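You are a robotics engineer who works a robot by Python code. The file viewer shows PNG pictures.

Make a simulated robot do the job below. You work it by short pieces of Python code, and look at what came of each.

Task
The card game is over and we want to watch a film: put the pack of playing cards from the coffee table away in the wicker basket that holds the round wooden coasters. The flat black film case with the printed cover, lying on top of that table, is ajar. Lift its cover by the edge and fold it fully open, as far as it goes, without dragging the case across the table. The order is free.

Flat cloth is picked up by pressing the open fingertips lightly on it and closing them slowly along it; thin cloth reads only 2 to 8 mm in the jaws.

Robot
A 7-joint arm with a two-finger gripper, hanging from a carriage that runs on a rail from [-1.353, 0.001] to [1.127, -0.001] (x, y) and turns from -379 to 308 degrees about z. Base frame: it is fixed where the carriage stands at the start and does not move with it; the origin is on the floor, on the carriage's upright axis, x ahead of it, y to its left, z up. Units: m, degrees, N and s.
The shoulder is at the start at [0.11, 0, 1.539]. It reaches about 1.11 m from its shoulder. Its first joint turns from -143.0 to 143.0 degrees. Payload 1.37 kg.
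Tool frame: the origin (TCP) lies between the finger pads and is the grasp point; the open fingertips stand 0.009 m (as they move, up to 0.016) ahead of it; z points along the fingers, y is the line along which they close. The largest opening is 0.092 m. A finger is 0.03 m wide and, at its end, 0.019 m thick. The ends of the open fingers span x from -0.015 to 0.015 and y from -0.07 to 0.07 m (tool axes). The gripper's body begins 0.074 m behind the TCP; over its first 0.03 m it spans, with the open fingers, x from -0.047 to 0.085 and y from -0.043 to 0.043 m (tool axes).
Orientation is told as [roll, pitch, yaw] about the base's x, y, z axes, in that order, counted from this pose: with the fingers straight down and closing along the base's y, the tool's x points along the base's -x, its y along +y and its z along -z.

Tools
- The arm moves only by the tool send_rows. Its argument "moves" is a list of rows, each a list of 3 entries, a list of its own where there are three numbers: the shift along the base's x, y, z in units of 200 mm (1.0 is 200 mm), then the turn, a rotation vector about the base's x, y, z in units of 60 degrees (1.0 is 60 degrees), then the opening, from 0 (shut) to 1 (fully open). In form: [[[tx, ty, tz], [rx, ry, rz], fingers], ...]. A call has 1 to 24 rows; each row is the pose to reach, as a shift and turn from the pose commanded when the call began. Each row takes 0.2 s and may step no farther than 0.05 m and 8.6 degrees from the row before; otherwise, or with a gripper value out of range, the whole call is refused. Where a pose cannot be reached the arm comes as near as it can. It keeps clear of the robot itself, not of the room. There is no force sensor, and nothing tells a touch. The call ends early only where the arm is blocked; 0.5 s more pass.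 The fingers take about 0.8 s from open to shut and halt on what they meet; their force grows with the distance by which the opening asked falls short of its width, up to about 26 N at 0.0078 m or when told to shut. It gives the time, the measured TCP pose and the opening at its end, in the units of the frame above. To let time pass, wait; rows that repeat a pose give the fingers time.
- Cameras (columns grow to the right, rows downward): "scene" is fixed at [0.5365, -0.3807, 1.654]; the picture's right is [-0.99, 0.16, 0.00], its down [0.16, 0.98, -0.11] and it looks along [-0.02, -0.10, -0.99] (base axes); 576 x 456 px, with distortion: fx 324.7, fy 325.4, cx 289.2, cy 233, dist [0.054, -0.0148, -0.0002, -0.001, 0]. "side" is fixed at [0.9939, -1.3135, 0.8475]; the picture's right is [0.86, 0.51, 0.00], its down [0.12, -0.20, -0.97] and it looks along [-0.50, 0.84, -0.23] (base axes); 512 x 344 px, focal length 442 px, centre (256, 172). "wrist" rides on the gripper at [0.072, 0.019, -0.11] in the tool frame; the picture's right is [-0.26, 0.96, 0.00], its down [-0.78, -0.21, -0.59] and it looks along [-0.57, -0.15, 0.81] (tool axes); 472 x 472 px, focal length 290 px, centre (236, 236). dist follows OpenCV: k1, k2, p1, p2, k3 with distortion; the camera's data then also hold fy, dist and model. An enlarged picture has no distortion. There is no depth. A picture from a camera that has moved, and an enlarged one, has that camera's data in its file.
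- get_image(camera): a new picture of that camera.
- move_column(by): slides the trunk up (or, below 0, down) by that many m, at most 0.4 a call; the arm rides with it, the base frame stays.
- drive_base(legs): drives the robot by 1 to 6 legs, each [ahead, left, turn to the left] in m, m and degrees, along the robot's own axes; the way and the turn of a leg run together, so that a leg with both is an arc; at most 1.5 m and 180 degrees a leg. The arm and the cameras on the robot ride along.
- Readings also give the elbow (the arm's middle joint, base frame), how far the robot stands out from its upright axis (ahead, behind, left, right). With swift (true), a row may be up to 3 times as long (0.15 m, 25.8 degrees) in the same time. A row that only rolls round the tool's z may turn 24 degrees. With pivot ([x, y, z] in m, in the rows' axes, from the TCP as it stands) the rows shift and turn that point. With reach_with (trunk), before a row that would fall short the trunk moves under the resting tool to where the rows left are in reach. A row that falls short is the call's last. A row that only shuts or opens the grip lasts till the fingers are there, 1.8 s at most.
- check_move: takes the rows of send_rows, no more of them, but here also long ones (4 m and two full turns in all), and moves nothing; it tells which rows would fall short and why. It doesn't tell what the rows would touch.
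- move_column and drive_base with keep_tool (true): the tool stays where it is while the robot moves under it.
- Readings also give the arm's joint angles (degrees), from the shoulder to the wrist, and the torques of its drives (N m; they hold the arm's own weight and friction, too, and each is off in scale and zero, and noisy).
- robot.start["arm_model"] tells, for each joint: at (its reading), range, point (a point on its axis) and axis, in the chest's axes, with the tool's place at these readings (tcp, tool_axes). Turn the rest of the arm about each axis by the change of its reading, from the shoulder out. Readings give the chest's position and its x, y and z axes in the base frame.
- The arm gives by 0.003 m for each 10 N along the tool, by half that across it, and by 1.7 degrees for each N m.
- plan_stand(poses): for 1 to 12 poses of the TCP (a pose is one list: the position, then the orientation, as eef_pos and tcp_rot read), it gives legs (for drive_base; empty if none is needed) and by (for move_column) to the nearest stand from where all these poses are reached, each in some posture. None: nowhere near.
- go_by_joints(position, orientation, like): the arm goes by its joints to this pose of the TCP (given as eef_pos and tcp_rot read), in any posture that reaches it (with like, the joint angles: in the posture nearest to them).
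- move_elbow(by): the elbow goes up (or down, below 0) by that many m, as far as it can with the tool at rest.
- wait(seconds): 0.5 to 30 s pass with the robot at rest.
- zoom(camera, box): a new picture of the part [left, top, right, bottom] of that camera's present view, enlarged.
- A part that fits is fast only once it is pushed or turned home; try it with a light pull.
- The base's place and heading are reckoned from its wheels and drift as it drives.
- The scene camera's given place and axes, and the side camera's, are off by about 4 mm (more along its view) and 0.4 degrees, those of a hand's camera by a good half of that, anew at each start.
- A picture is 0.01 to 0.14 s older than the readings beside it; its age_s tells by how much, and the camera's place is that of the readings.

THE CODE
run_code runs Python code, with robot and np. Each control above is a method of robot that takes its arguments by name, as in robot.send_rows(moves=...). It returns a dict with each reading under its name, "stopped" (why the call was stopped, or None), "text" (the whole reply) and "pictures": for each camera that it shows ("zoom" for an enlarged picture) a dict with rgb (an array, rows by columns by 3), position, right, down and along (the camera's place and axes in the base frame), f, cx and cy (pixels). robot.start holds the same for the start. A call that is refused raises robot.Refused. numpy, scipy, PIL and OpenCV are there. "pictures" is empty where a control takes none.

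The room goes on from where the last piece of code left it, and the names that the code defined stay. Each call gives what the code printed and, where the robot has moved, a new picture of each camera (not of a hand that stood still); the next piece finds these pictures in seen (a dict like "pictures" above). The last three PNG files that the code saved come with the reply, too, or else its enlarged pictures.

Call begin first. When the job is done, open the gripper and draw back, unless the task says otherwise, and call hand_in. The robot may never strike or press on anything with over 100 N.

Request:
begin()

```text
The code runs in /workdir/runs/start0.
time_s: 0.0
eef_pos: [0.1616, -0.6404, 0.8851]
tcp_rot: [0.0, 0.0, 0.0]
grip_width: 0.0919
joint angles: [51.2, 23.8, 21.8, -0.4, 13.3, -25.0, -96.8]
joint torques: [0.07, 18.66, 4.61, 3.89, 0.13, -0.18, 0.2]
elbow: [0.1862, -0.4366, 1.2358]
trunk travel left (down, up): [-0.45, 0.131]
robot x, y, heading: [0.0027, -0.0003, -0.1]
stands out: [0.348, 0.14, 0.109, 0.712]
chest position: [-0.0012, -0.0001, 1.4534]
chest axes: [[1.0, 0.0, 0.0], [0.0, 1.0, 0.0], [0.0, 0.0, 1.0]]
at 0 s; pictures: scene, wrist, side
```

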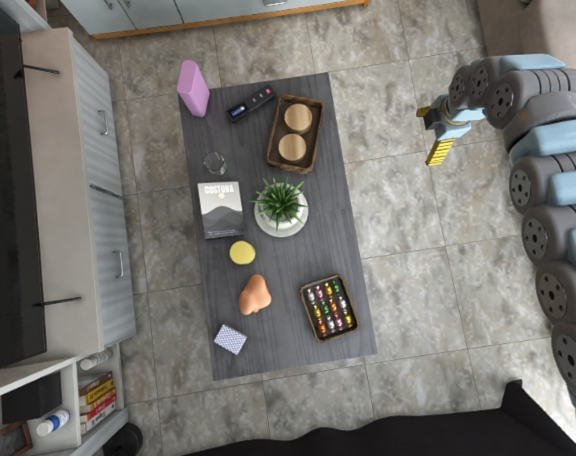

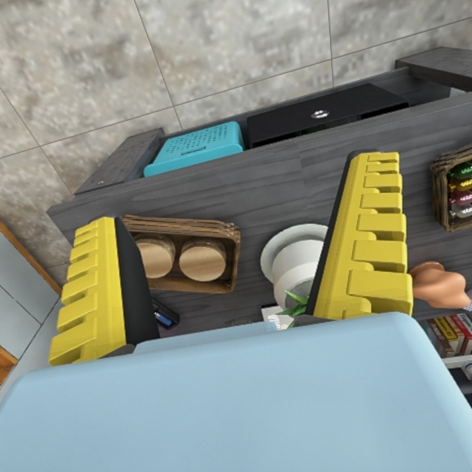

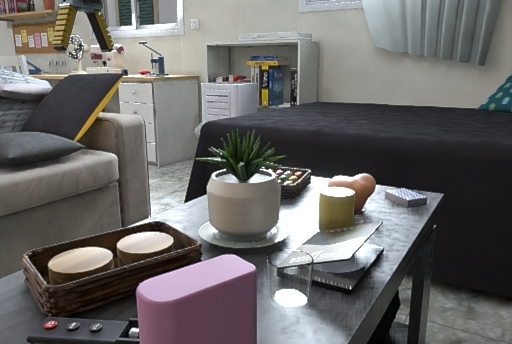

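```python
print(robot.start.keys())
print(robot.start['arm_model'])
for k,v in robot.start['pictures'].items():
    print(k,{a:b for a,b in v.items() if a!='rgb'})
a=robot.zoom(camera='scene',box=[170,150,290,270])
b=robot.zoom(camera='side',box=[270,190,410,310])
c=robot.zoom(camera='scene',box=[160,50,400,390])
print({k:v for k,v in a['pictures']['zoom'].items() if k!='rgb'}, a['pictures']['zoom']['rgb'].shape)
print(a['text'])
```

```text
dict_keys(['stopped', 'text', 'time_s', 'eef_pos', 'tcp_rot', 'grip_width', 'joint angles', 'joint torques', 'elbow', 'trunk travel left (down, up)', 'robot x, y, heading', 'stands out', 'chest position', 'chest axes', 'pictures', 'arm_model'])
{'at': [51.21, 23.76, 21.82, -0.38, 13.3, -25.03, -96.77], 'range': [[-141.0, 141.0], [-24.0, 37.0], [-36.0, 36.0], [-17.0, 37.0], [-164.0, 164.0], [-39.0, 39.0], [-172.0, 172.0]], 'point': [[0.11, 0.0, 0.085], [0.1587, -0.0606, -0.1084], [0.217, -0.1735, -0.1506], [0.1868, -0.4364, -0.2165], [0.179, -0.5019, -0.2341], [0.1626, -0.6409, -0.3553], [0.1627, -0.6409, -0.4153]], 'axis': [[0.0, 0.0, -1.0], [-2.3382, -1.8795, 0.0], [-0.4021, 0.5003, -1.8942], [-3.8942, 0.2246, 0.886], [-0.1139, -0.9596, -0.2573], [-2.979, 0.3542, -0.0023], [0.0008, 0.0001, -1.0]], 'slides': [False, False, False, False, False, False, False], 'tcp': [0.1628, -0.6409, -0.5683], 'tool_axes': [[-1.0, 0.0001, -0.0008], [0.0001, 1.0, 0.0001], [0.0008, 0.0001, -1.0]]}
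scene {'position': array([ 0.5365, -0.3807,  1.654 ]), 'right': array([-0.9868,  0.1617,  0.    ]), 'down': array([ 0.1608,  0.9813, -0.1054]), 'along': array([-0.017 , -0.104 , -0.9944]), 'f': 324.7, 'cx': 289.2, 'cy': 233.0, 'fy': 325.4, 'dist': array([ 0.054 , -0.0148, -0.0002, -0.001 ,  0.    ]), 'model': 'radial', 'age_s': 0.035}
wrist {'position': array([ 0.0901, -0.6207,  0.9961]), 'right': array([2.62e-01, 9.65e-01, 7.00e-04]), 'down': array([ 0.7794, -0.212 ,  0.5897]), 'along': array([ 0.5692, -0.154 , -0.8077]), 'f': 289.7, 'cx': 236.0, 'cy': 236.0, 'age_s': 0.04}
side {'position': array([ 0.9939, -1.3135,  0.8475]), 'right': array([0.8596, 0.5109, 0.    ]), 'down': array([ 0.1198, -0.2015, -0.9721]), 'along': array([-0.4967,  0.8357, -0.2345]), 'f': 442.1, 'cx': 256.0, 'cy': 172.0, 'age_s': 0.038}
{'position': array([ 0.5365, -0.3807,  1.654 ]), 'right': array([-0.9868,  0.1617,  0.    ]), 'down': array([ 0.1608,  0.9813, -0.1054]), 'along': array([-0.017 , -0.104 , -0.9944]), 'f': 1235.3, 'cx': 511.3, 'cy': 313.8, 'age_s': 0.035} (454, 576, 3)
3.80 times; it has an f, cx and cy of its own
at 0 s; pictures: 002_zoom.png, 003_zoom.png, 004_zoom.png
```

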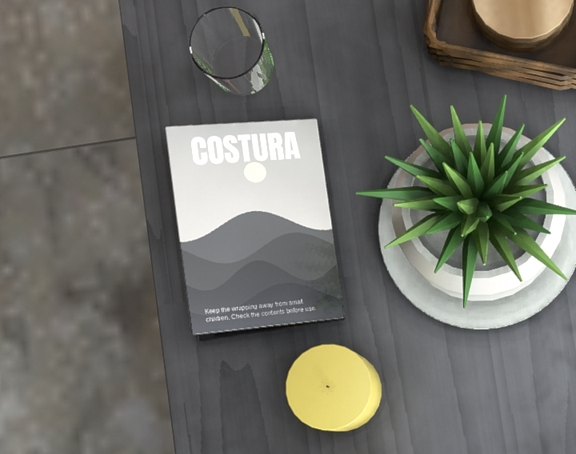

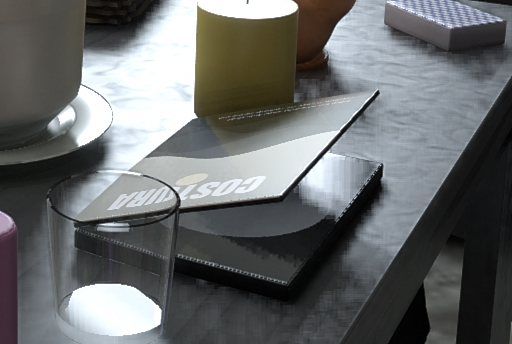

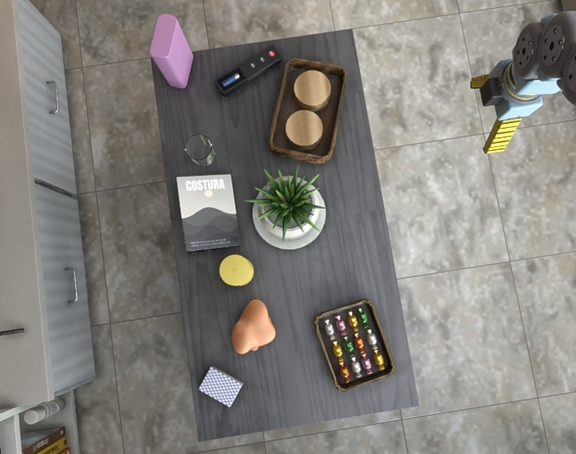

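```python
import cv2
from PIL import Image
from scipy.spatial.transform import Rotation as Rot
def ray(p,u,v):
    if 'dist' in p and p['dist'] is not None:
        K=np.array([[p['f'],0,p['cx']],[0,p.get('fy',p['f']),p['cy']],[0,0,1]])
        x,y=cv2.undistortPoints(np.array([[[u,v]]],float),K,np.array(p['dist']))[0,0]
    else:
        x=(u-p['cx'])/p['f']; y=(v-p['cy'])/p['f']
    d=np.array(p['along'])+x*np.array(p['right'])+y*np.array(p['down'])
    return np.array(p['position']),d/np.linalg.norm(d)
def onz(p,u,v,z):
    o,d=ray(p,u,v); return o+d*(z-o[2])/d[2]
def tri(*obs):
    A=np.zeros((3,3));b=np.zeros(3);rs=[]
    for p,u,v in obs:
        o,d=ray(p,u,v);M=np.eye(3)-np.outer(d,d);A+=M;b+=M@o;rs.append((o,M))
    x=np.linalg.solve(A,b)
    return x,[round(float(np.linalg.norm(M@(x-o))),4) for o,M in rs]
def proj(p,X):
    d=np.array(X)-p['position'];z=d@p['along'];x=d@p['right']/z;y=d@p['down']/z
    if 'dist' in p:
        k1,k2,p1,p2,k3=p['dist'];r2=x*x+y*y;s=1+k1*r2+k2*r2*r2
        x,y=x*s+2*p1*x*y+p2*(r2+2*x*x),y*s+p1*(r2+2*y*y)+2*p2*x*y
    return np.array([p['cx']+p['f']*x,p['cy']+p.get('fy',p['f'])*y])
np.set_printoptions(precision=4,suppress=True)
A=a['pictures']['zoom'];B=b['pictures']['zoom'];C=c['pictures']['zoom']
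print('cover free -y',tri((A,165.5,126.5),(B,281,196)))
print('cover free +y',tri((A,192.5,334),(B,379,90)))
print('cover hinge -y',tri((A,317,119),(B,77,219)))
print('cover hinge +y',tri((A,343.5,318),(B,195,117)))
S=robot.start['pictures']['scene'];D=robot.start['pictures']['side']
print('table corner',tri((C,198,440),(D,444,194)))
z1=robot.zoom(camera='scene',box=[190,310,270,390])['pictures']['zoom']
z2=robot.zoom(camera='side',box=[365,165,455,225])['pictures']['zoom']
z3=robot.zoom(camera='scene',box=[250,85,340,180])['pictures']['zoom']
```

```text
cover free -y (array([ 0.7984, -0.7123,  0.5649]), [0.0005, 0.0005])
cover free +y (array([ 0.7991, -0.5225,  0.5648]), [0.0001, 0.0001])
cover hinge -y (array([ 0.6713, -0.7084,  0.5194]), [0.0044, 0.0044])
cover hinge +y (array([ 0.6708, -0.5204,  0.5201]), [0.0002, 0.0002])
table corner (array([ 0.8454, -0.0567,  0.5075]), [0.0025, 0.0025])
at 0 s; pictures: 005_zoom.png, 006_zoom.png, 007_zoom.png
```

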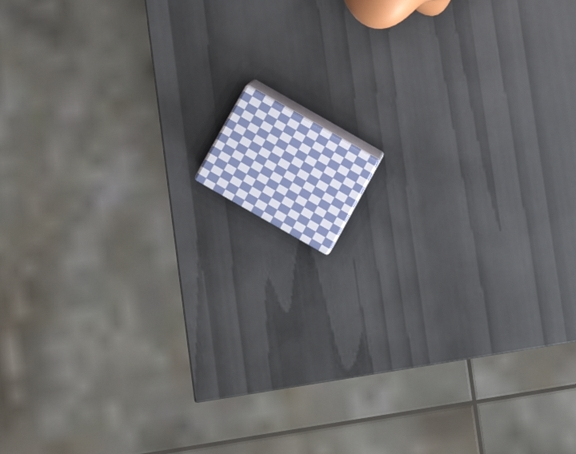

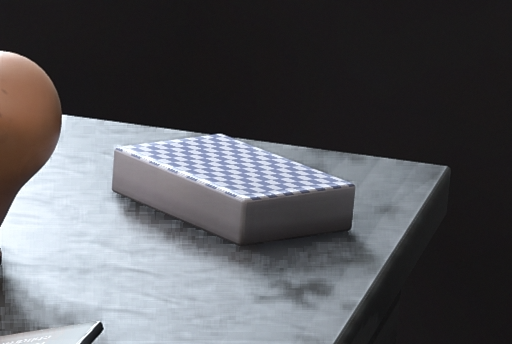

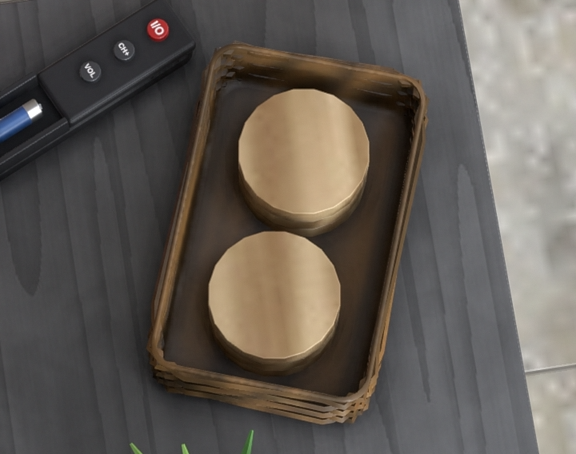

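```python
print('table corner',tri((z1,196,402),(z2,447,166)))
print('card',tri((z1,249,85),(z2,245,200)))
print('card',tri((z1,195,179),(z2,354,185)))
print('card',tri((z1,328,254),(z2,220,133)))
print('card',tri((z1,383,157),(z2,113,149)))
print('card bottom',tri((z1,254,79),(z2,244,244)))
z4=robot.zoom(camera='side',box=[10,200,220,330])['pictures']['zoom']
z5=robot.zoom(camera='side',box=[170,115,380,265])['pictures']['zoom']
z6=robot.zoom(camera='scene',box=[230,165,330,250])['pictures']['zoom']
```

```text
table corner (array([ 0.8441, -0.0515,  0.5062]), [0.0028, 0.0028])
card (array([ 0.785 , -0.2288,  0.5265]), [0.0012, 0.0012])
card (array([ 0.8223, -0.1812,  0.5269]), [0.0023, 0.0023])
card (array([ 0.7522, -0.1268,  0.5274]), [0.002, 0.002])
card (array([ 0.7138, -0.1752,  0.5257]), [0.001, 0.001])
card bottom (array([ 0.786 , -0.2291,  0.5068]), [0.001, 0.001])
at 0 s; pictures: 008_zoom.png, 009_zoom.png, 010_zoom.png
```

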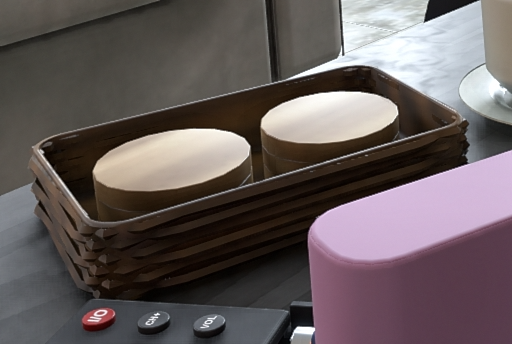

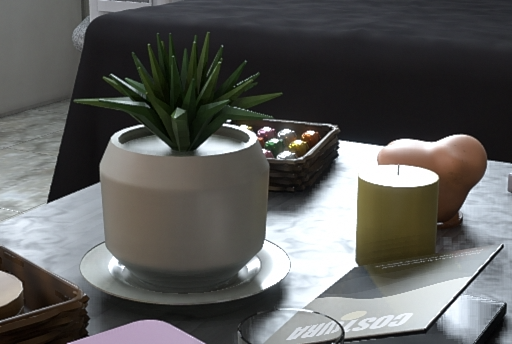

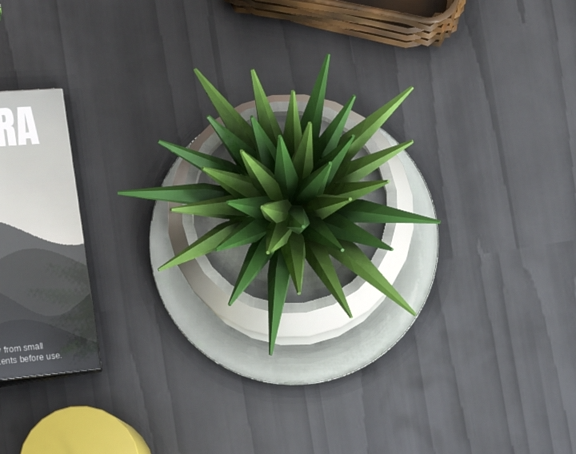

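```python
print('rim +x-y',tri((z3,224,48),(z4,102,226)))
print('rim -x-y',tri((z3,422,86),(z4,37,147)))
print('rim -x+y',tri((z3,366,393),(z4,363,68)))
print('rim +x+y',tri((z3,154,355),(z4,461,120)))
print('coaster1',tri((z3,303.5,151),(z4,172,159)))
print('coaster2',tri((z3,274.5,295),(z4,329,117)))
for nm,(u0,u1,v) in {'c1':(238,369,151),'c2':(208,341,295)}.items():
    print(nm,np.linalg.norm(onz(z3,u0,v,0.555)-onz(z3,u1,v,0.555)))
print('pot top',tri((z6,289,209),(z5,183,141)))
print('saucer',tri((z6,294,242),(z5,185,266)))
print('saucer left',onz(z6,150,242,0.52),onz(z6,439,242,0.52))
print('pot left',onz(z6,168,220,0.62),onz(z6,411,220,0.62))
print('leaf',tri((z6,118,193),(z5,283,94)))
print('candle',tri((A,327,387),(z5,398,176)))
print('glass',tri((A,227,42),(B,113,196)))
print('case base corner',tri((A,199,340),(B,383,164)))
print(onz(B,289,285,0.518),onz(B,289,299,0.506),onz(B,76,250,0.506))
for u,v in [(186,66),(197,66),(196,115),(182,90)]: print(onz(S,u,v,0.65))
```

```text
rim +x-y (array([ 0.4661, -0.9813,  0.551 ]), [0.0026, 0.0026])
rim -x-y (array([ 0.3264, -0.9312,  0.5477]), [0.0018, 0.0018])
rim -x+y (array([ 0.4081, -0.708 ,  0.549 ]), [0.0038, 0.0038])
rim +x+y (array([ 0.5519, -0.7608,  0.5535]), [0.001, 0.001])
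coaster1 (array([ 0.4201, -0.8969,  0.5472]), [0.0012, 0.0012])
coaster2 (array([ 0.4585, -0.7932,  0.5474]), [0.0007, 0.0007])
c1 0.09523510048661271
c2 0.09572793080881974
pot top (array([ 0.5315, -0.5842,  0.6299]), [0.0009, 0.0009])
saucer (array([ 0.5319, -0.5844,  0.5135]), [0.0001, 0.0001])
saucer left [ 0.6257 -0.5985  0.52  ] [ 0.4377 -0.5677  0.52  ]
pot left [ 0.6051 -0.5908  0.62  ] [ 0.4608 -0.5672  0.62  ]
leaf (array([ 0.6296, -0.596 ,  0.6844]), [0.0036, 0.0036])
candle (array([ 0.684 , -0.4557,  0.5887]), [0.0014, 0.0014])
glass (array([ 0.7316, -0.7771,  0.5749]), [0.001, 0.001])
case base corner (array([ 0.8056, -0.5227,  0.5147]), [0.0006, 0.0006])
[ 0.8072 -0.7166  0.518 ] [ 0.8054 -0.7095  0.506 ] [ 0.6809 -0.7181  0.506 ]
[ 0.7602 -1.073   0.65  ]
[ 0.7254 -1.0679  0.65  ]
[ 0.7519 -0.9072  0.65  ]
[ 0.7841 -0.9957  0.65  ]
at 0 s; pictures: none, as the robot has not moved
```

```python
import time
R0=np.diag([-1.,1,-1])
def R_of(rpy): return Rot.from_euler('xyz',rpy,degrees=True).as_matrix()@R0
def rpy_of(R): return Rot.from_matrix(R@R0.T).as_euler('xyz',degrees=True)
def Rzx(z,x):
    z=np.array(z,float);z/=np.linalg.norm(z);x=np.array(x,float);x-=z*(x@z);x/=np.linalg.norm(x)
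    return np.column_stack([x,np.cross(z,x),z])
for poses in ([[0.7686,-0.178,0.52,0,0,-38]],[[0.45,-0.85,0.56,0,0,-20]],[[0.7686,-0.178,0.52,0,0,-38],[0.45,-0.85,0.56,0,0,-20],[0.45,-0.85,0.8,0,0,-20],[0.7686,-0.178,0.8,0,0,-38]]):
    try:
        r=robot.plan_stand(poses=poses);print(r['text'])
    except Exception as e: print(e)
for u,v in [(134,335),(108,75),(97,350),(68,30)]: print(onz(S,u,v,0.0),onz(S,u,v,0.6))
print([onz(C,u,v,0.506) for u,v in [(198,440),(417,406),(353,29),(152,57)]])
```

```text
legs: [[0.15, -0.0001, 0.0]]
by: -0.4
legs: None
by: None
legs: None
by: None
[ 1.336  -0.1831  0.    ] [ 1.0459 -0.2548  0.6   ]
[ 1.3131 -1.5304 -0.    ] [ 1.0314 -1.1133  0.6   ]
[ 1.5151 -0.144   0.    ] [ 1.1601 -0.2299  0.6   ]
[ 1.4867 -1.8049 -0.    ] [ 1.142  -1.2882  0.6   ]
[array([ 0.8483, -0.0556,  0.506 ]), array([ 0.2922, -0.0478,  0.506 ]), array([ 0.2759, -1.0663,  0.506 ]), array([ 0.834 , -1.0753,  0.506 ])]
at 0 s; pictures: scene, wrist, side
```

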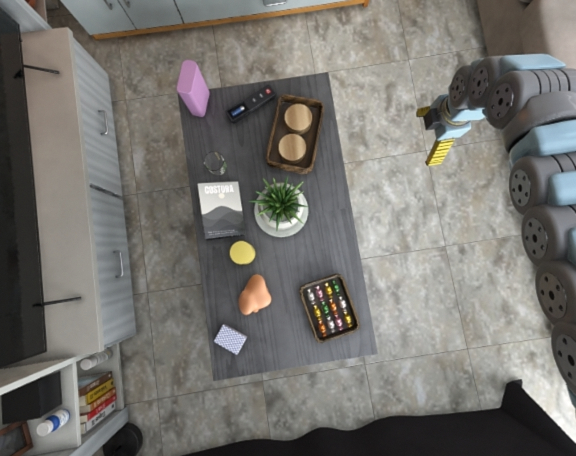

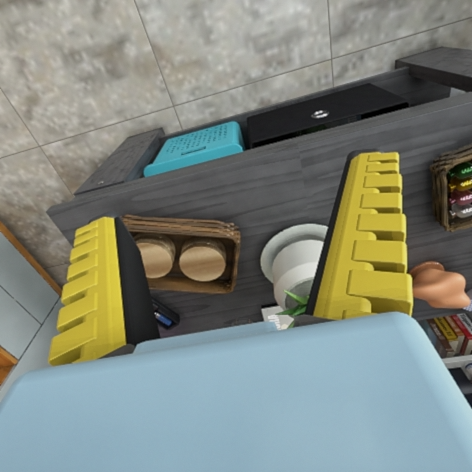

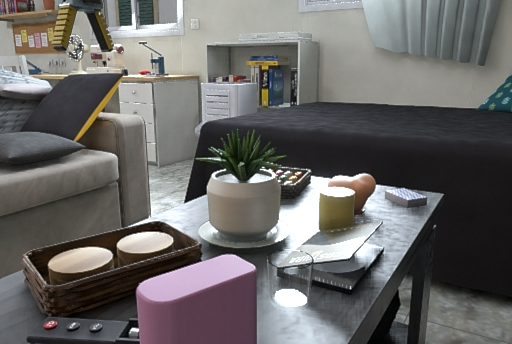

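```python
def ps(*poses):
    try:
        r=robot.plan_stand(poses=[list(map(float,p))+list(map(float,rpy_of(R))) for p,R in poses]);return r['text'].replace('\n',' ')
    except Exception as e: return str(e)
for y in (-0.78,-0.82,-0.85):
  for t in (0,10,20,30):
    s,c_=np.sin(np.radians(t)),np.cos(np.radians(t))
    print(y,t,ps(([0.45,y,0.56],Rzx([0,-s,-c_],[0,-1,0]))))
for al in (20,45,70,90):
    s,c_=np.sin(np.radians(al)),np.cos(np.radians(al))
    for yaw in (0,30,45,60):
        zz=np.array([-c_*np.cos(np.radians(yaw)),-np.sin(np.radians(yaw)),-s*np.cos(np.radians(yaw))])
        print('case',al,yaw,ps(([0.671+0.125*c_,-0.56,0.52+0.125*s],Rzx(zz,[0,1,0]))))
```

```text
-0.78 0 legs: [[0.3009, -0.0003, 0.0], [0.0, 0.0, -60.0]] by: -0.4
-0.78 10 legs: [[0.2259, -0.0002, 0.0], [0.0, 0.0, -30.0]] by: -0.4
-0.78 20 legs: [[0.2259, -0.0002, 0.0], [0.0, 0.0, -30.0]] by: -0.4
-0.78 30 legs: [[0.2259, -0.0002, 0.0], [0.0, 0.0, -30.0]] by: -0.4
-0.82 0 legs: None by: None
-0.82 10 legs: [[0.3009, -0.0003, 0.0], [0.0, 0.0, -60.0]] by: -0.4
-0.82 20 legs: [[0.2259, -0.0002, 0.0], [0.0, 0.0, -30.0]] by: -0.4
-0.82 30 legs: [[0.2259, -0.0002, 0.0], [0.0, 0.0, -30.0]] by: -0.4
-0.85 0 legs: None by: None
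-0.85 10 legs: [[0.3759, -0.0003, 0.0], [0.0, 0.0, -90.0]] by: -0.4
-0.85 20 legs: [[0.3009, -0.0003, 0.0], [0.0, 0.0, -60.0]] by: -0.4
-0.85 30 legs: [[0.2259, -0.0002, 0.0], [0.0, 0.0, -30.0]] by: -0.4
case 20 0 legs: [[0.7509, -0.0007, 0.0], [0.0, 0.0, -30.0]] by: -0.4
case 20 30 legs: [[0.6759, -0.0006, 0.0]] by: -0.4
case 20 45 legs: [[0.6009, -0.0006, 0.0]] by: -0.4
case 20 60 legs: [[0.5259, -0.0005, 0.0]] by: -0.4
case 45 0 legs: [[0.6009, -0.0006, 0.0]] by: -0.4
case 45 30 legs: [[0.45, -0.0004, 0.0]] by: -0.4
case 45 45 legs: [[0.3759, -0.0003, 0.0]] by: -0.4
case 45 60 legs: [[0.3759, -0.0003, 0.0]] by: -0.4
case 70 0 legs: [[0.3759, -0.0003, 0.0]] by: -0.4
case 70 30 legs: [[0.2259, -0.0002, 0.0]] by: -0.4
case 70 45 legs: [[0.2259, -0.0002, 0.0]] by: -0.4
case 70 60 legs: [[0.2259, -0.0002, 0.0]] by: -0.4
case 90 0 legs: [[0.2259, -0.0002, 0.0]] by: -0.4
case 90 30 legs: [[0.15, -0.0001, 0.0]] by: -0.4
case 90 45 legs: [[0.0759, -0.0001, 0.0]] by: -0.4
case 90 60 legs: [[0.15, -0.0001, 0.0]] by: -0.4
at 0 s; pictures: scene, wrist, side
```

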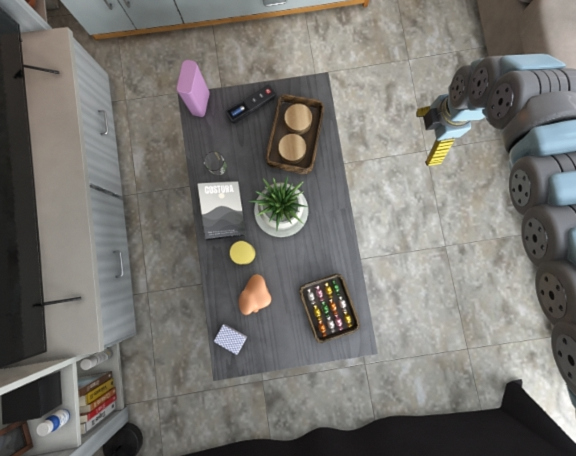

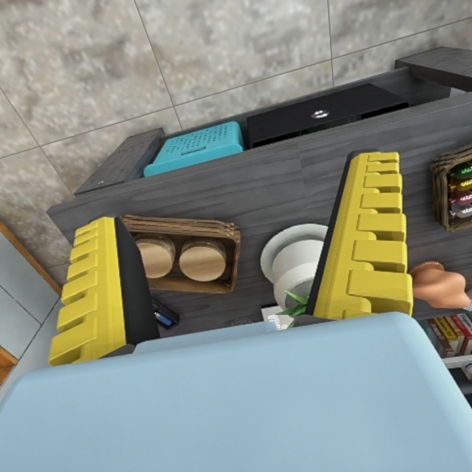

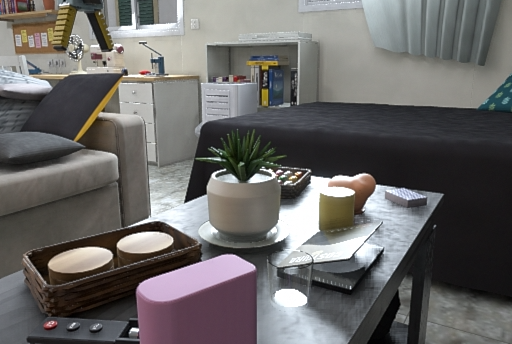

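```python
LOG=[]
st={}
def upd(r):
    st['r']=r;st['p']=np.array(r['eef_pos']);st['R']=R_of(r['tcp_rot'])
    LOG.append({k:v for k,v in r.items() if k not in('pictures','text')})
    return r
def show(r=None):
    r=r or st['r']
    print('t',r['time_s'],'pos',r['eef_pos'],'rot',r['tcp_rot'],'grip',r['grip_width'],'stopped',r['stopped'])
    print('  q',r['joint angles'],'elbow',r['elbow'],'base',r['robot x, y, heading'],'trunk',r['trunk travel left (down, up)'])
r=upd(robot.move_column(by=-0.3,keep_tool=True));show();print(r['text'])
r=upd(robot.drive_base(legs=[[0.3,0,0],[0,0,-60]],keep_tool=True));show();print(r['text'])
```

```text
t 5.0 pos [0.1613, -0.6402, 0.8854] rot [0.0, 0.0, 0.0] grip 0.0918 stopped None
  q [37.3, 29.3, 32.4, 7.2, 2.1, -39.4, -101.2] elbow [0.2062, -0.4204, 1.1033] base [0.0027, -0.0003, -0.1] trunk [-0.15, 0.431]
time_s: 5.0
eef_pos: [0.1613, -0.6402, 0.8854]
tcp_rot: [0.0, 0.0, 0.0]
grip_width: 0.0918
joint angles: [37.3, 29.3, 32.4, 7.2, 2.1, -39.4, -101.2]
joint torques: [0.16, 15.08, 1.74, 4.07, 0.23, -0.17, 0.15]
elbow: [0.2062, -0.4204, 1.1033]
trunk travel left (down, up): [-0.15, 0.431]
robot x, y, heading: [0.0027, -0.0003, -0.1]
stands out: [0.348, 0.14, 0.108, 0.712]
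chest position: [0.0009, 0.0001, 1.156]
chest axes: [[1.0, 0.0, 0.0], [0.0, 1.0, 0.0], [0.0, 0.0, 1.0]]
t 15.6 pos [0.16, -0.6404, 0.8841] rot [-0.2, -0.2, -0.5] grip 0.0918 stopped None
  q [35.0, 29.2, 33.7, 7.5, 2.6, -39.7, -128.0] elbow [0.2965, -0.4638, 1.0977] base [0.2984, -0.0024, -27.3] trunk [-0.15, 0.431]
time_s: 15.6
eef_pos: [0.16, -0.6404, 0.8841]
tcp_rot: [-0.2, -0.2, -0.5]
grip_width: 0.0918
joint angles: [35.0, 29.2, 33.7, 7.5, 2.6, -39.7, -128.0]
joint torques: [0.44, 14.17, 2.4, 4.07, 0.07, -0.05, 0.16]
elbow: [0.2965, -0.4638, 1.0977]
trunk travel left (down, up): [-0.15, 0.431]
robot x, y, heading: [0.2984, -0.0024, -27.3]
stands out: [0.348, 0.14, 0.108, 0.703]
chest position: [0.3006, -0.0011, 1.1513]
chest axes: [[0.8886, -0.4587, 0.0001], [0.4587, 0.8886, 0.0], [-0.0001, 0.0, 1.0]]
cut short: leg 2
at 16 s; pictures: scene, wrist, side
```

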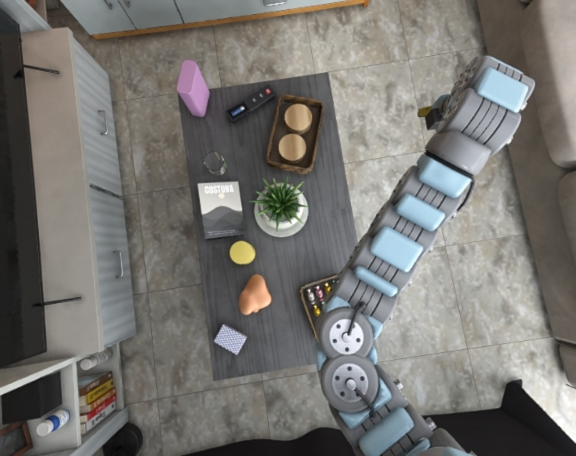

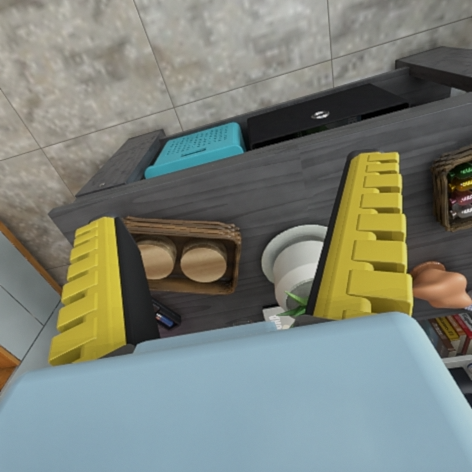

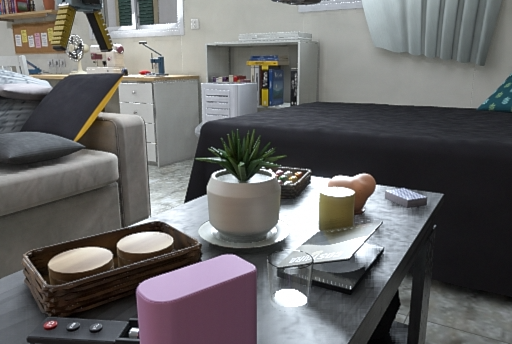

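```python
st['g']=1.0
def mkrows(wps,step=0.03,astep=6.0,p0=None,R0_=None):
    p0=st['p'] if p0 is None else p0; Rs=st['R'] if R0_ is None else R0_
    rows=[];pp,Rp,gp=p0.copy(),Rs.copy(),st['g']
    for w in wps:
        p=pp if w[0] is None else np.array(w[0],float);R=Rp if w[1] is None else w[1]
        g=gp if len(w)<3 or w[2] is None else w[2]
        rv=Rot.from_matrix(R@Rp.T).as_rotvec()
        n=max(1,int(np.ceil(np.linalg.norm(p-pp)/step-1e-6)),int(np.ceil(np.degrees(np.linalg.norm(rv))/astep-1e-6)))
        for i in range(1,n+1):
            s=i/n
            rows.append((pp+(p-pp)*s,Rot.from_rotvec(rv*s).as_matrix()@Rp,g))
        pp,Rp,gp=p,R,g
    return rows
def enc(rows,p0,Rs):
    return [[list(map(float,(p-p0)/0.2)),list(map(float,np.degrees(Rot.from_matrix(R@Rs.T).as_rotvec())/60)),float(g)] for p,R,g in rows]
def chk(*wps):
    rows=mkrows(wps,step=10,astep=60)
    r=robot.check_move(moves=enc(rows,st['p'],st['R']));return r['text']
def go(*wps,step=0.03,astep=6.0,quiet=False,**kw):
    p0,Rs=st.get('cp',st['p']),st.get('cR',st['R'])
    rows=mkrows(wps,step,astep,p0,Rs)
    while rows:
        part,rows=rows[:24],rows[24:]
        r=upd(robot.send_rows(moves=enc(part,p0,Rs),**kw))
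        p0,Rs,st['g']=part[-1]
        st['cp'],st['cR']=p0,Rs
        e=np.linalg.norm(st['p']-p0);ea=np.degrees(Rot.from_matrix(st['R']@Rs.T).magnitude())
        if r['stopped'] or e>0.006 or ea>2.5:
            print('!! off',e,ea,r['text']);sync();return False
    if not quiet: show()
    return True
def sync():
    st.pop('cp',None);st.pop('cR',None)
def dirv(az,el=0):
    az,el=np.radians([az,el]);return np.array([np.cos(az)*np.cos(el),np.sin(az)*np.cos(el),np.sin(el)])
Rb=Rzx([0,0,-1],dirv(69.7))
print(chk(([0.30,-0.72,0.80],Rzx([0,0,-1],dirv(125))),([0.40,-0.79,0.74],Rb)))
```

```text
would fall short: row 2 (row 2: the arm can't take that pose from this posture; short by 0.027 m and 11.0 degrees; no clear posture reaches the last pose from here; it does with the tool turned by [-5.0, -14.0, 0.0] degrees about the base axes; with reach_with the robot looks for a place from which the rows are in reach)
at 16 s; pictures: scene, wrist, side
```

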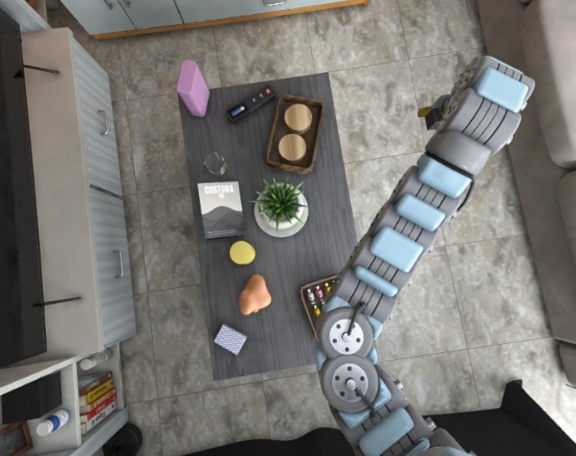

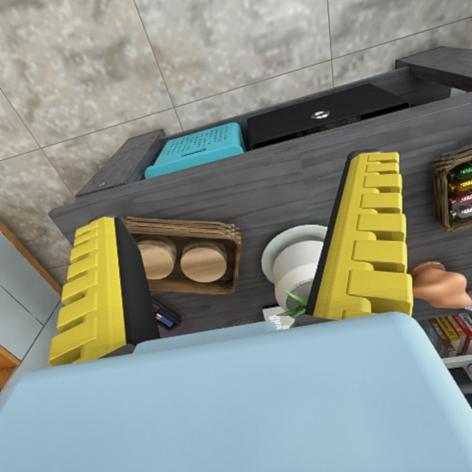

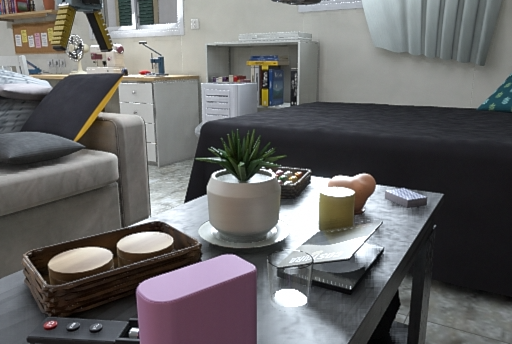

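```python
print(chk(([0.25,-0.68,0.80],Rzx([0,0,-1],dirv(80)))))
go(([0.25,-0.68,0.80],Rzx([0,0,-1],dirv(80))))
r=upd(robot.drive_base(legs=[[0,0,-50]],keep_tool=True));sync();show();print(r['text'][-80:])
print(chk(([0.40,-0.79,0.74],Rb)))
```

```text
every row is in reach
t 19.4 pos [0.2508, -0.6798, 0.7994] rot [0.3, 0.4, -100.2] grip 0.0918 stopped None
  q [27.1, 30.8, 32.7, 0.2, -2.1, -30.8, -19.8] elbow [0.3594, -0.488, 1.1003] base [0.2984, -0.0024, -27.3] trunk [-0.15, 0.431]
t 21.0 pos [0.2505, -0.6791, 0.8004] rot [0.1, 0.0, -100.0] grip 0.0918 stopped None
  q [14.4, 31.1, 35.9, 0.1, -3.1, -30.5, -21.0] elbow [0.3644, -0.4878, 1.1056] base [0.3002, 0.0001, -34.8] trunk [-0.177, 0.404]
, -0.5701, 0.0], [0.5701, 0.8216, -0.0001], [0.0, 0.0001, 1.0]]
cut short: leg 1
would fall short: row 1 (row 1: the arm can't take that pose from this posture; short by 0.013 m and 1.0 degrees; the last pose is in reach with the trunk moved by -0.1 m; with reach_with the robot looks for a place from which the rows are in reach)
at 21 s; pictures: scene, wrist, side
```

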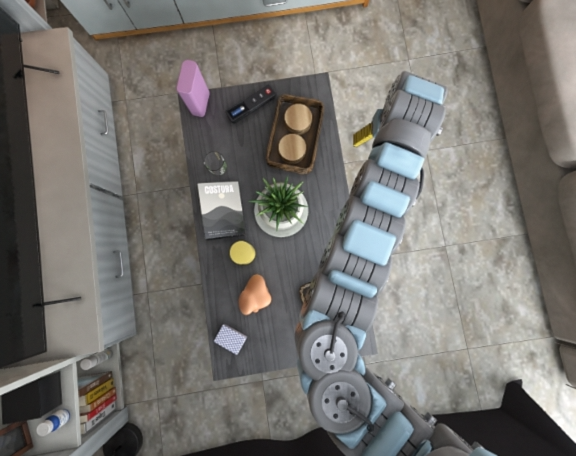

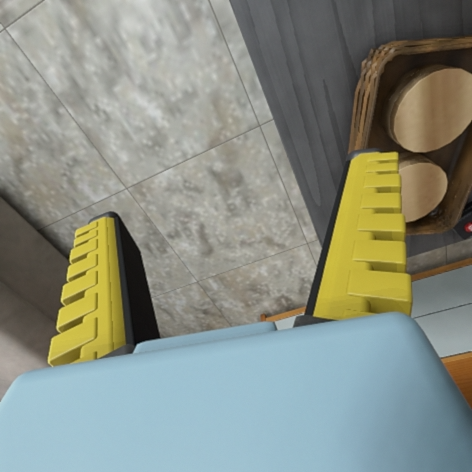

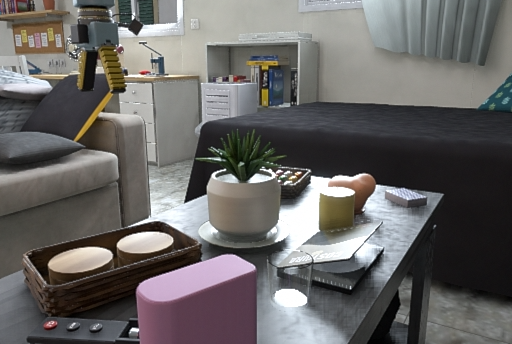

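```python
r=upd(robot.move_column(by=-0.13,keep_tool=True));sync();show()
t=chk(([0.40,-0.79,0.75],Rb));print(t)
if 'every row' in t:
    go(([0.40,-0.79,0.75],Rb))
    w1=robot.get_image(camera='wrist')['pictures']['wrist']
```

```text
t 24.7 pos [0.2508, -0.6792, 0.8009] rot [0.2, 0.0, -100.0] grip 0.0918 stopped None
  q [14.1, 37.4, 35.0, 1.3, -21.0, -34.1, -22.1] elbow [0.3692, -0.4869, 1.0699] base [0.3002, 0.0001, -34.7] trunk [-0.047, 0.534]
every row is in reach
t 27.0 pos [0.398, -0.7903, 0.7502] rot [-0.2, 0.2, -110.4] grip 0.0918 stopped None
  q [48.6, 32.2, 4.1, 0.7, -1.0, -33.2, 18.6] elbow [0.4069, -0.5643, 1.028] base [0.3002, 0.0001, -34.7] trunk [-0.047, 0.534]
at 27 s; pictures: scene, wrist, side
```

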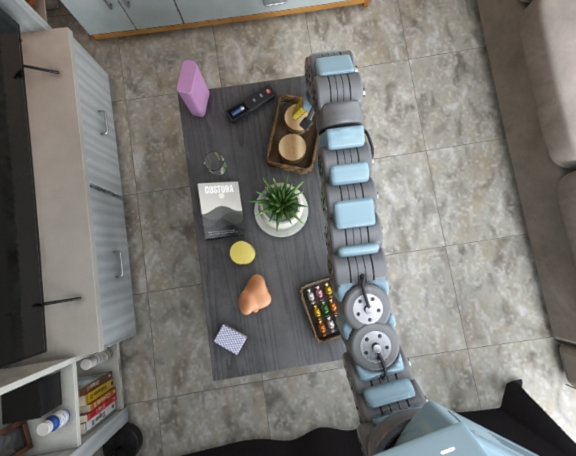

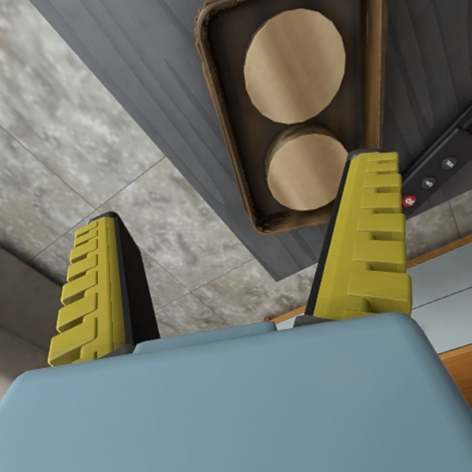

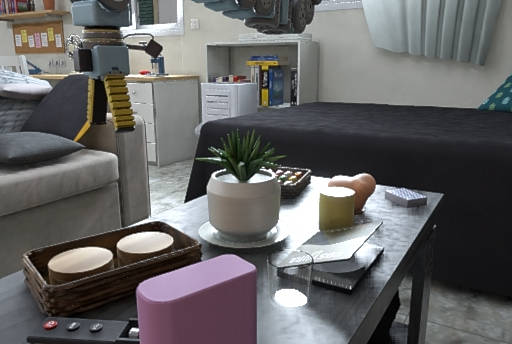

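```python
def save(p,name,scale=2):
    im=Image.fromarray(p['rgb']);im=im.resize((im.width*scale,im.height*scale),Image.LANCZOS);im.save(name)
def ortho(p,center,z,half=0.15,res=0.0004,ang=0,name=None,grid=0.02):
    n=int(2*half/res);g=(np.arange(n)-n/2)*res
    a=np.radians(ang);ex=np.array([np.cos(a),np.sin(a),0]);ey=np.array([-np.sin(a),np.cos(a),0])
    U,V=np.meshgrid(g,-g)
    X=np.array([center[0],center[1],z])+U[...,None]*ex+V[...,None]*ey
    uv=proj(p,X.reshape(-1,3)).astype(np.float32)
    im=cv2.remap(p['rgb'],uv[0].reshape(n,n),uv[1].reshape(n,n),cv2.INTER_CUBIC)
    im=(255*(im/255.)**0.7).astype(np.uint8)
    if grid:
        for k in np.arange(-np.floor(half/grid),np.floor(half/grid)+1):
            i=int(round(n/2+k*grid/res))
            for j in np.arange(-np.floor(half/grid),np.floor(half/grid)+1):
                jj=int(round(n/2+j*grid/res));cv2.circle(im,(i,jj),1,(255,0,0) if (k or j) else (0,255,0),-1)
    if name: Image.fromarray(im).save(name)
    return im
t=chk(([0.365,-0.80,0.66],Rb));print(t)
if 'every row' in t:
    go(([0.365,-0.80,0.66],Rb))
    w2=robot.get_image(camera='wrist')['pictures']['wrist']
    ortho(w1,(0.439,-0.845),0.548,ang=-20.3,name='o1.png');ortho(w2,(0.439,-0.845),0.548,ang=-20.3,name='o2.png');ortho(z3,(0.439,-0.845),0.548,ang=-20.3,name='o3.png')
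```

```text
would fall short: row 1 (row 1: the arm can't take that pose from this posture; short by 0.061 m and 0.0 degrees; no clear posture reaches the last pose from here; it does with the tool turned by [-5.0, -14.0, 0.0] degrees about the base axes; with reach_with the robot looks for a place from which the rows are in reach)
at 27 s; pictures: scene, wrist, side
```

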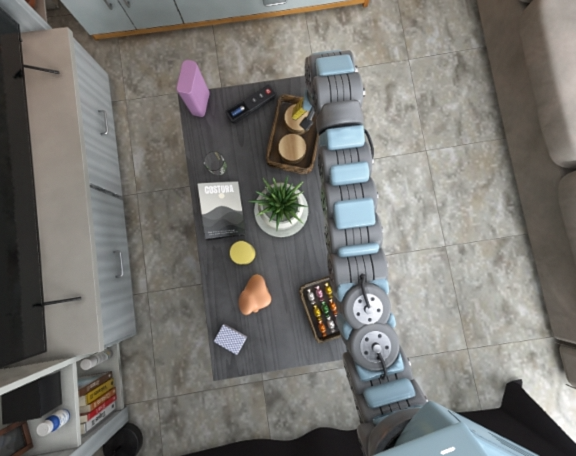

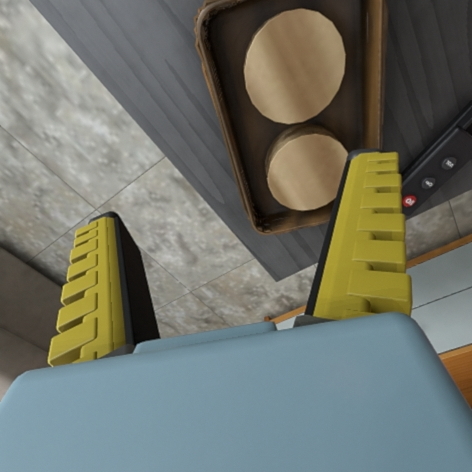

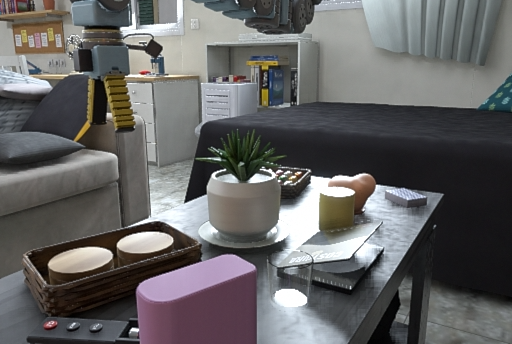

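```python
r=upd(robot.drive_base(legs=[[0,0,-50]],keep_tool=True));sync();show();print(r['text'][-40:])
from scipy.optimize import least_squares
def rx(a): c,s=np.cos(a),np.sin(a);return np.array([[1,0,0],[0,c,-s],[0,s,c]])
def ry(a): c,s=np.cos(a),np.sin(a);return np.array([[c,0,s],[0,1,0],[-s,0,c]])
def rz(a): c,s=np.cos(a),np.sin(a);return np.array([[c,-s,0],[s,c,0],[0,0,1]])
def fk(q,L,full=False):
    q=np.radians(q);p=np.array([0.11,0,0.085]);R=rz(-q[0]);pts=[p]
    def dn(d):
        nonlocal p
        p=p+R@np.array([0,0,-d]);pts.append(p)
    dn(L[0])
    for i in range(3):
        R=R@ry(-q[1]); dn(L[1] if i<2 else L[2])
    for i in range(2):
        R=R@rx(-q[2]); dn(L[3] if i<1 else L[4])
    for i in range(4):
        R=R@ry(-q[3]); dn(L[5] if i<3 else L[6])
    R=R@rz(-q[4])
    for i in range(3):
        R=R@ry(-q[5]); dn(L[7] if i<2 else L[8])
    R=R@rz(-q[6])
    return (p,R,pts) if full else (p,R)
data=[robot.start]+LOG
L0=np.array([0.1,0.06,0.1,0.068,0.1,0.06,0.15,0.04,0.2])
for d in data[:4]:
    Cx=np.array(d['chest axes']).T
    p,R=fk(d['joint angles'],L0)
    print(np.round((Cx@R).T@R_of(d['tcp_rot']),2).tolist())
```

```text
t 34.5 pos [0.3982, -0.7898, 0.7502] rot [-0.1, 0.3, -110.4] grip 0.0918 stopped None
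  q [-29.1, 26.7, 19.3, 8.9, 7.0, -39.3, 19.7] elbow [0.4025, -0.5681, 0.9716] base [0.2967, 0.0012, -84.6] trunk [-0.065, 0.516]
9957, 0.0921, 0.0], [0.0, -0.0001, 1.0]]
[[-1.0, 0.0, -0.0], [0.0, 1.0, 0.0], [0.0, 0.0, -1.0]]
[[-1.0, 0.0, -0.0], [0.0, 1.0, -0.01], [0.0, -0.01, -1.0]]
[[-1.0, 0.0, 0.0], [0.0, 1.0, -0.0], [-0.0, -0.0, -1.0]]
[[-1.0, 0.0, 0.0], [0.0, 1.0, 0.0], [-0.0, 0.0, -1.0]]
at 35 s; pictures: scene, wrist, side
```

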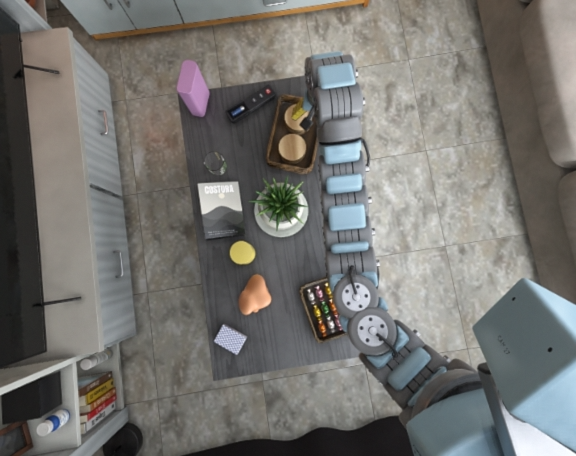

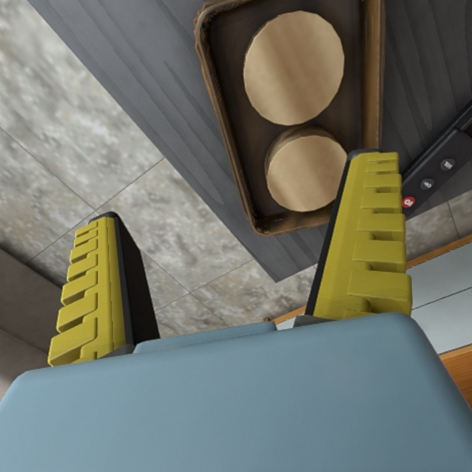

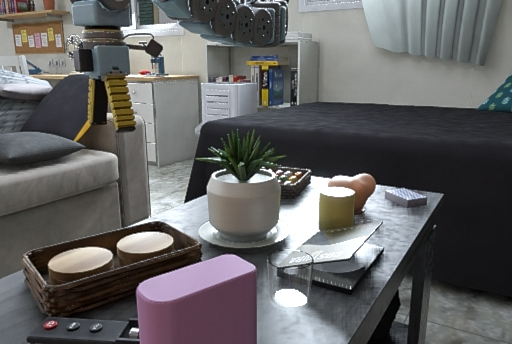

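```python
def fitL():
    data=[robot.start]+LOG
    def res(L):
        o=[]
        for d in data:
            Cx=np.array(d['chest axes']).T;p,R,pts=fk(d['joint angles'],L,True)
            o+=list(Cx@p+d['chest position']-d['eef_pos'])
            e=pts[6]+(pts[7]-pts[6])*L[9]+(pts[8]-pts[7])*L[10]+(pts[9]-pts[8])*L[11]
            o+=list(0.5*(Cx@e+d['chest position']-d['elbow']))
        return np.r_[o,0.003*(L[:9]-L0),0.0001*L[9:]]
    s=least_squares(res,np.r_[L0,0.5,0.5,0.5]);print(s.x,np.abs(s.fun).max());return s.x
L=fitL()
print(np.array(fk(robot.start['arm_model']['at'],L,True)[2]))
t=chk(([0.365,-0.80,0.66],Rb));print(t)
if 'every row' in t:
    go(([0.365,-0.80,0.66],Rb))
    w2=robot.get_image(camera='wrist')['pictures']['wrist']
    ortho(w1,(0.439,-0.845),0.548,ang=-20.3,name='o1.png');ortho(w2,(0.439,-0.845),0.548,ang=-20.3,name='o2.png');ortho(z3,(0.439,-0.845),0.548,ang=-20.3,name='o3.png')
```

```text
[0.0876 0.0662 0.0704 0.0679 0.0543 0.0751 0.1194 0.0699 0.2114 1.0517
 1.1474 0.7115] 0.002565599396704449
[[ 0.11    0.      0.085 ]
 [ 0.11    0.     -0.0026]
 [ 0.1267 -0.0208 -0.0632]
 [ 0.1573 -0.0589 -0.1079]
 [ 0.1991 -0.1108 -0.1305]
 [ 0.2168 -0.1732 -0.1507]
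 [ 0.2109 -0.2257 -0.1633]
 [ 0.2027 -0.2982 -0.1813]
 [ 0.1943 -0.3705 -0.1996]
 [ 0.1859 -0.4428 -0.2185]
 [ 0.1723 -0.5573 -0.2492]
 [ 0.166  -0.6106 -0.2941]
 [ 0.1626 -0.64   -0.3575]
 [ 0.1627 -0.64   -0.5689]]
every row is in reach
t 35.8 pos [0.3658, -0.8018, 0.6596] rot [0.1, 0.1, -110.2] grip 0.0918 stopped None
  q [-29.0, 30.5, 20.3, -0.4, -0.9, -29.8, 14.0] elbow [0.3888, -0.5803, 0.9675] base [0.2967, 0.0012, -84.6] trunk [-0.065, 0.516]
at 36 s; pictures: scene, wrist, side, o1.png, o2.png, o3.png
```

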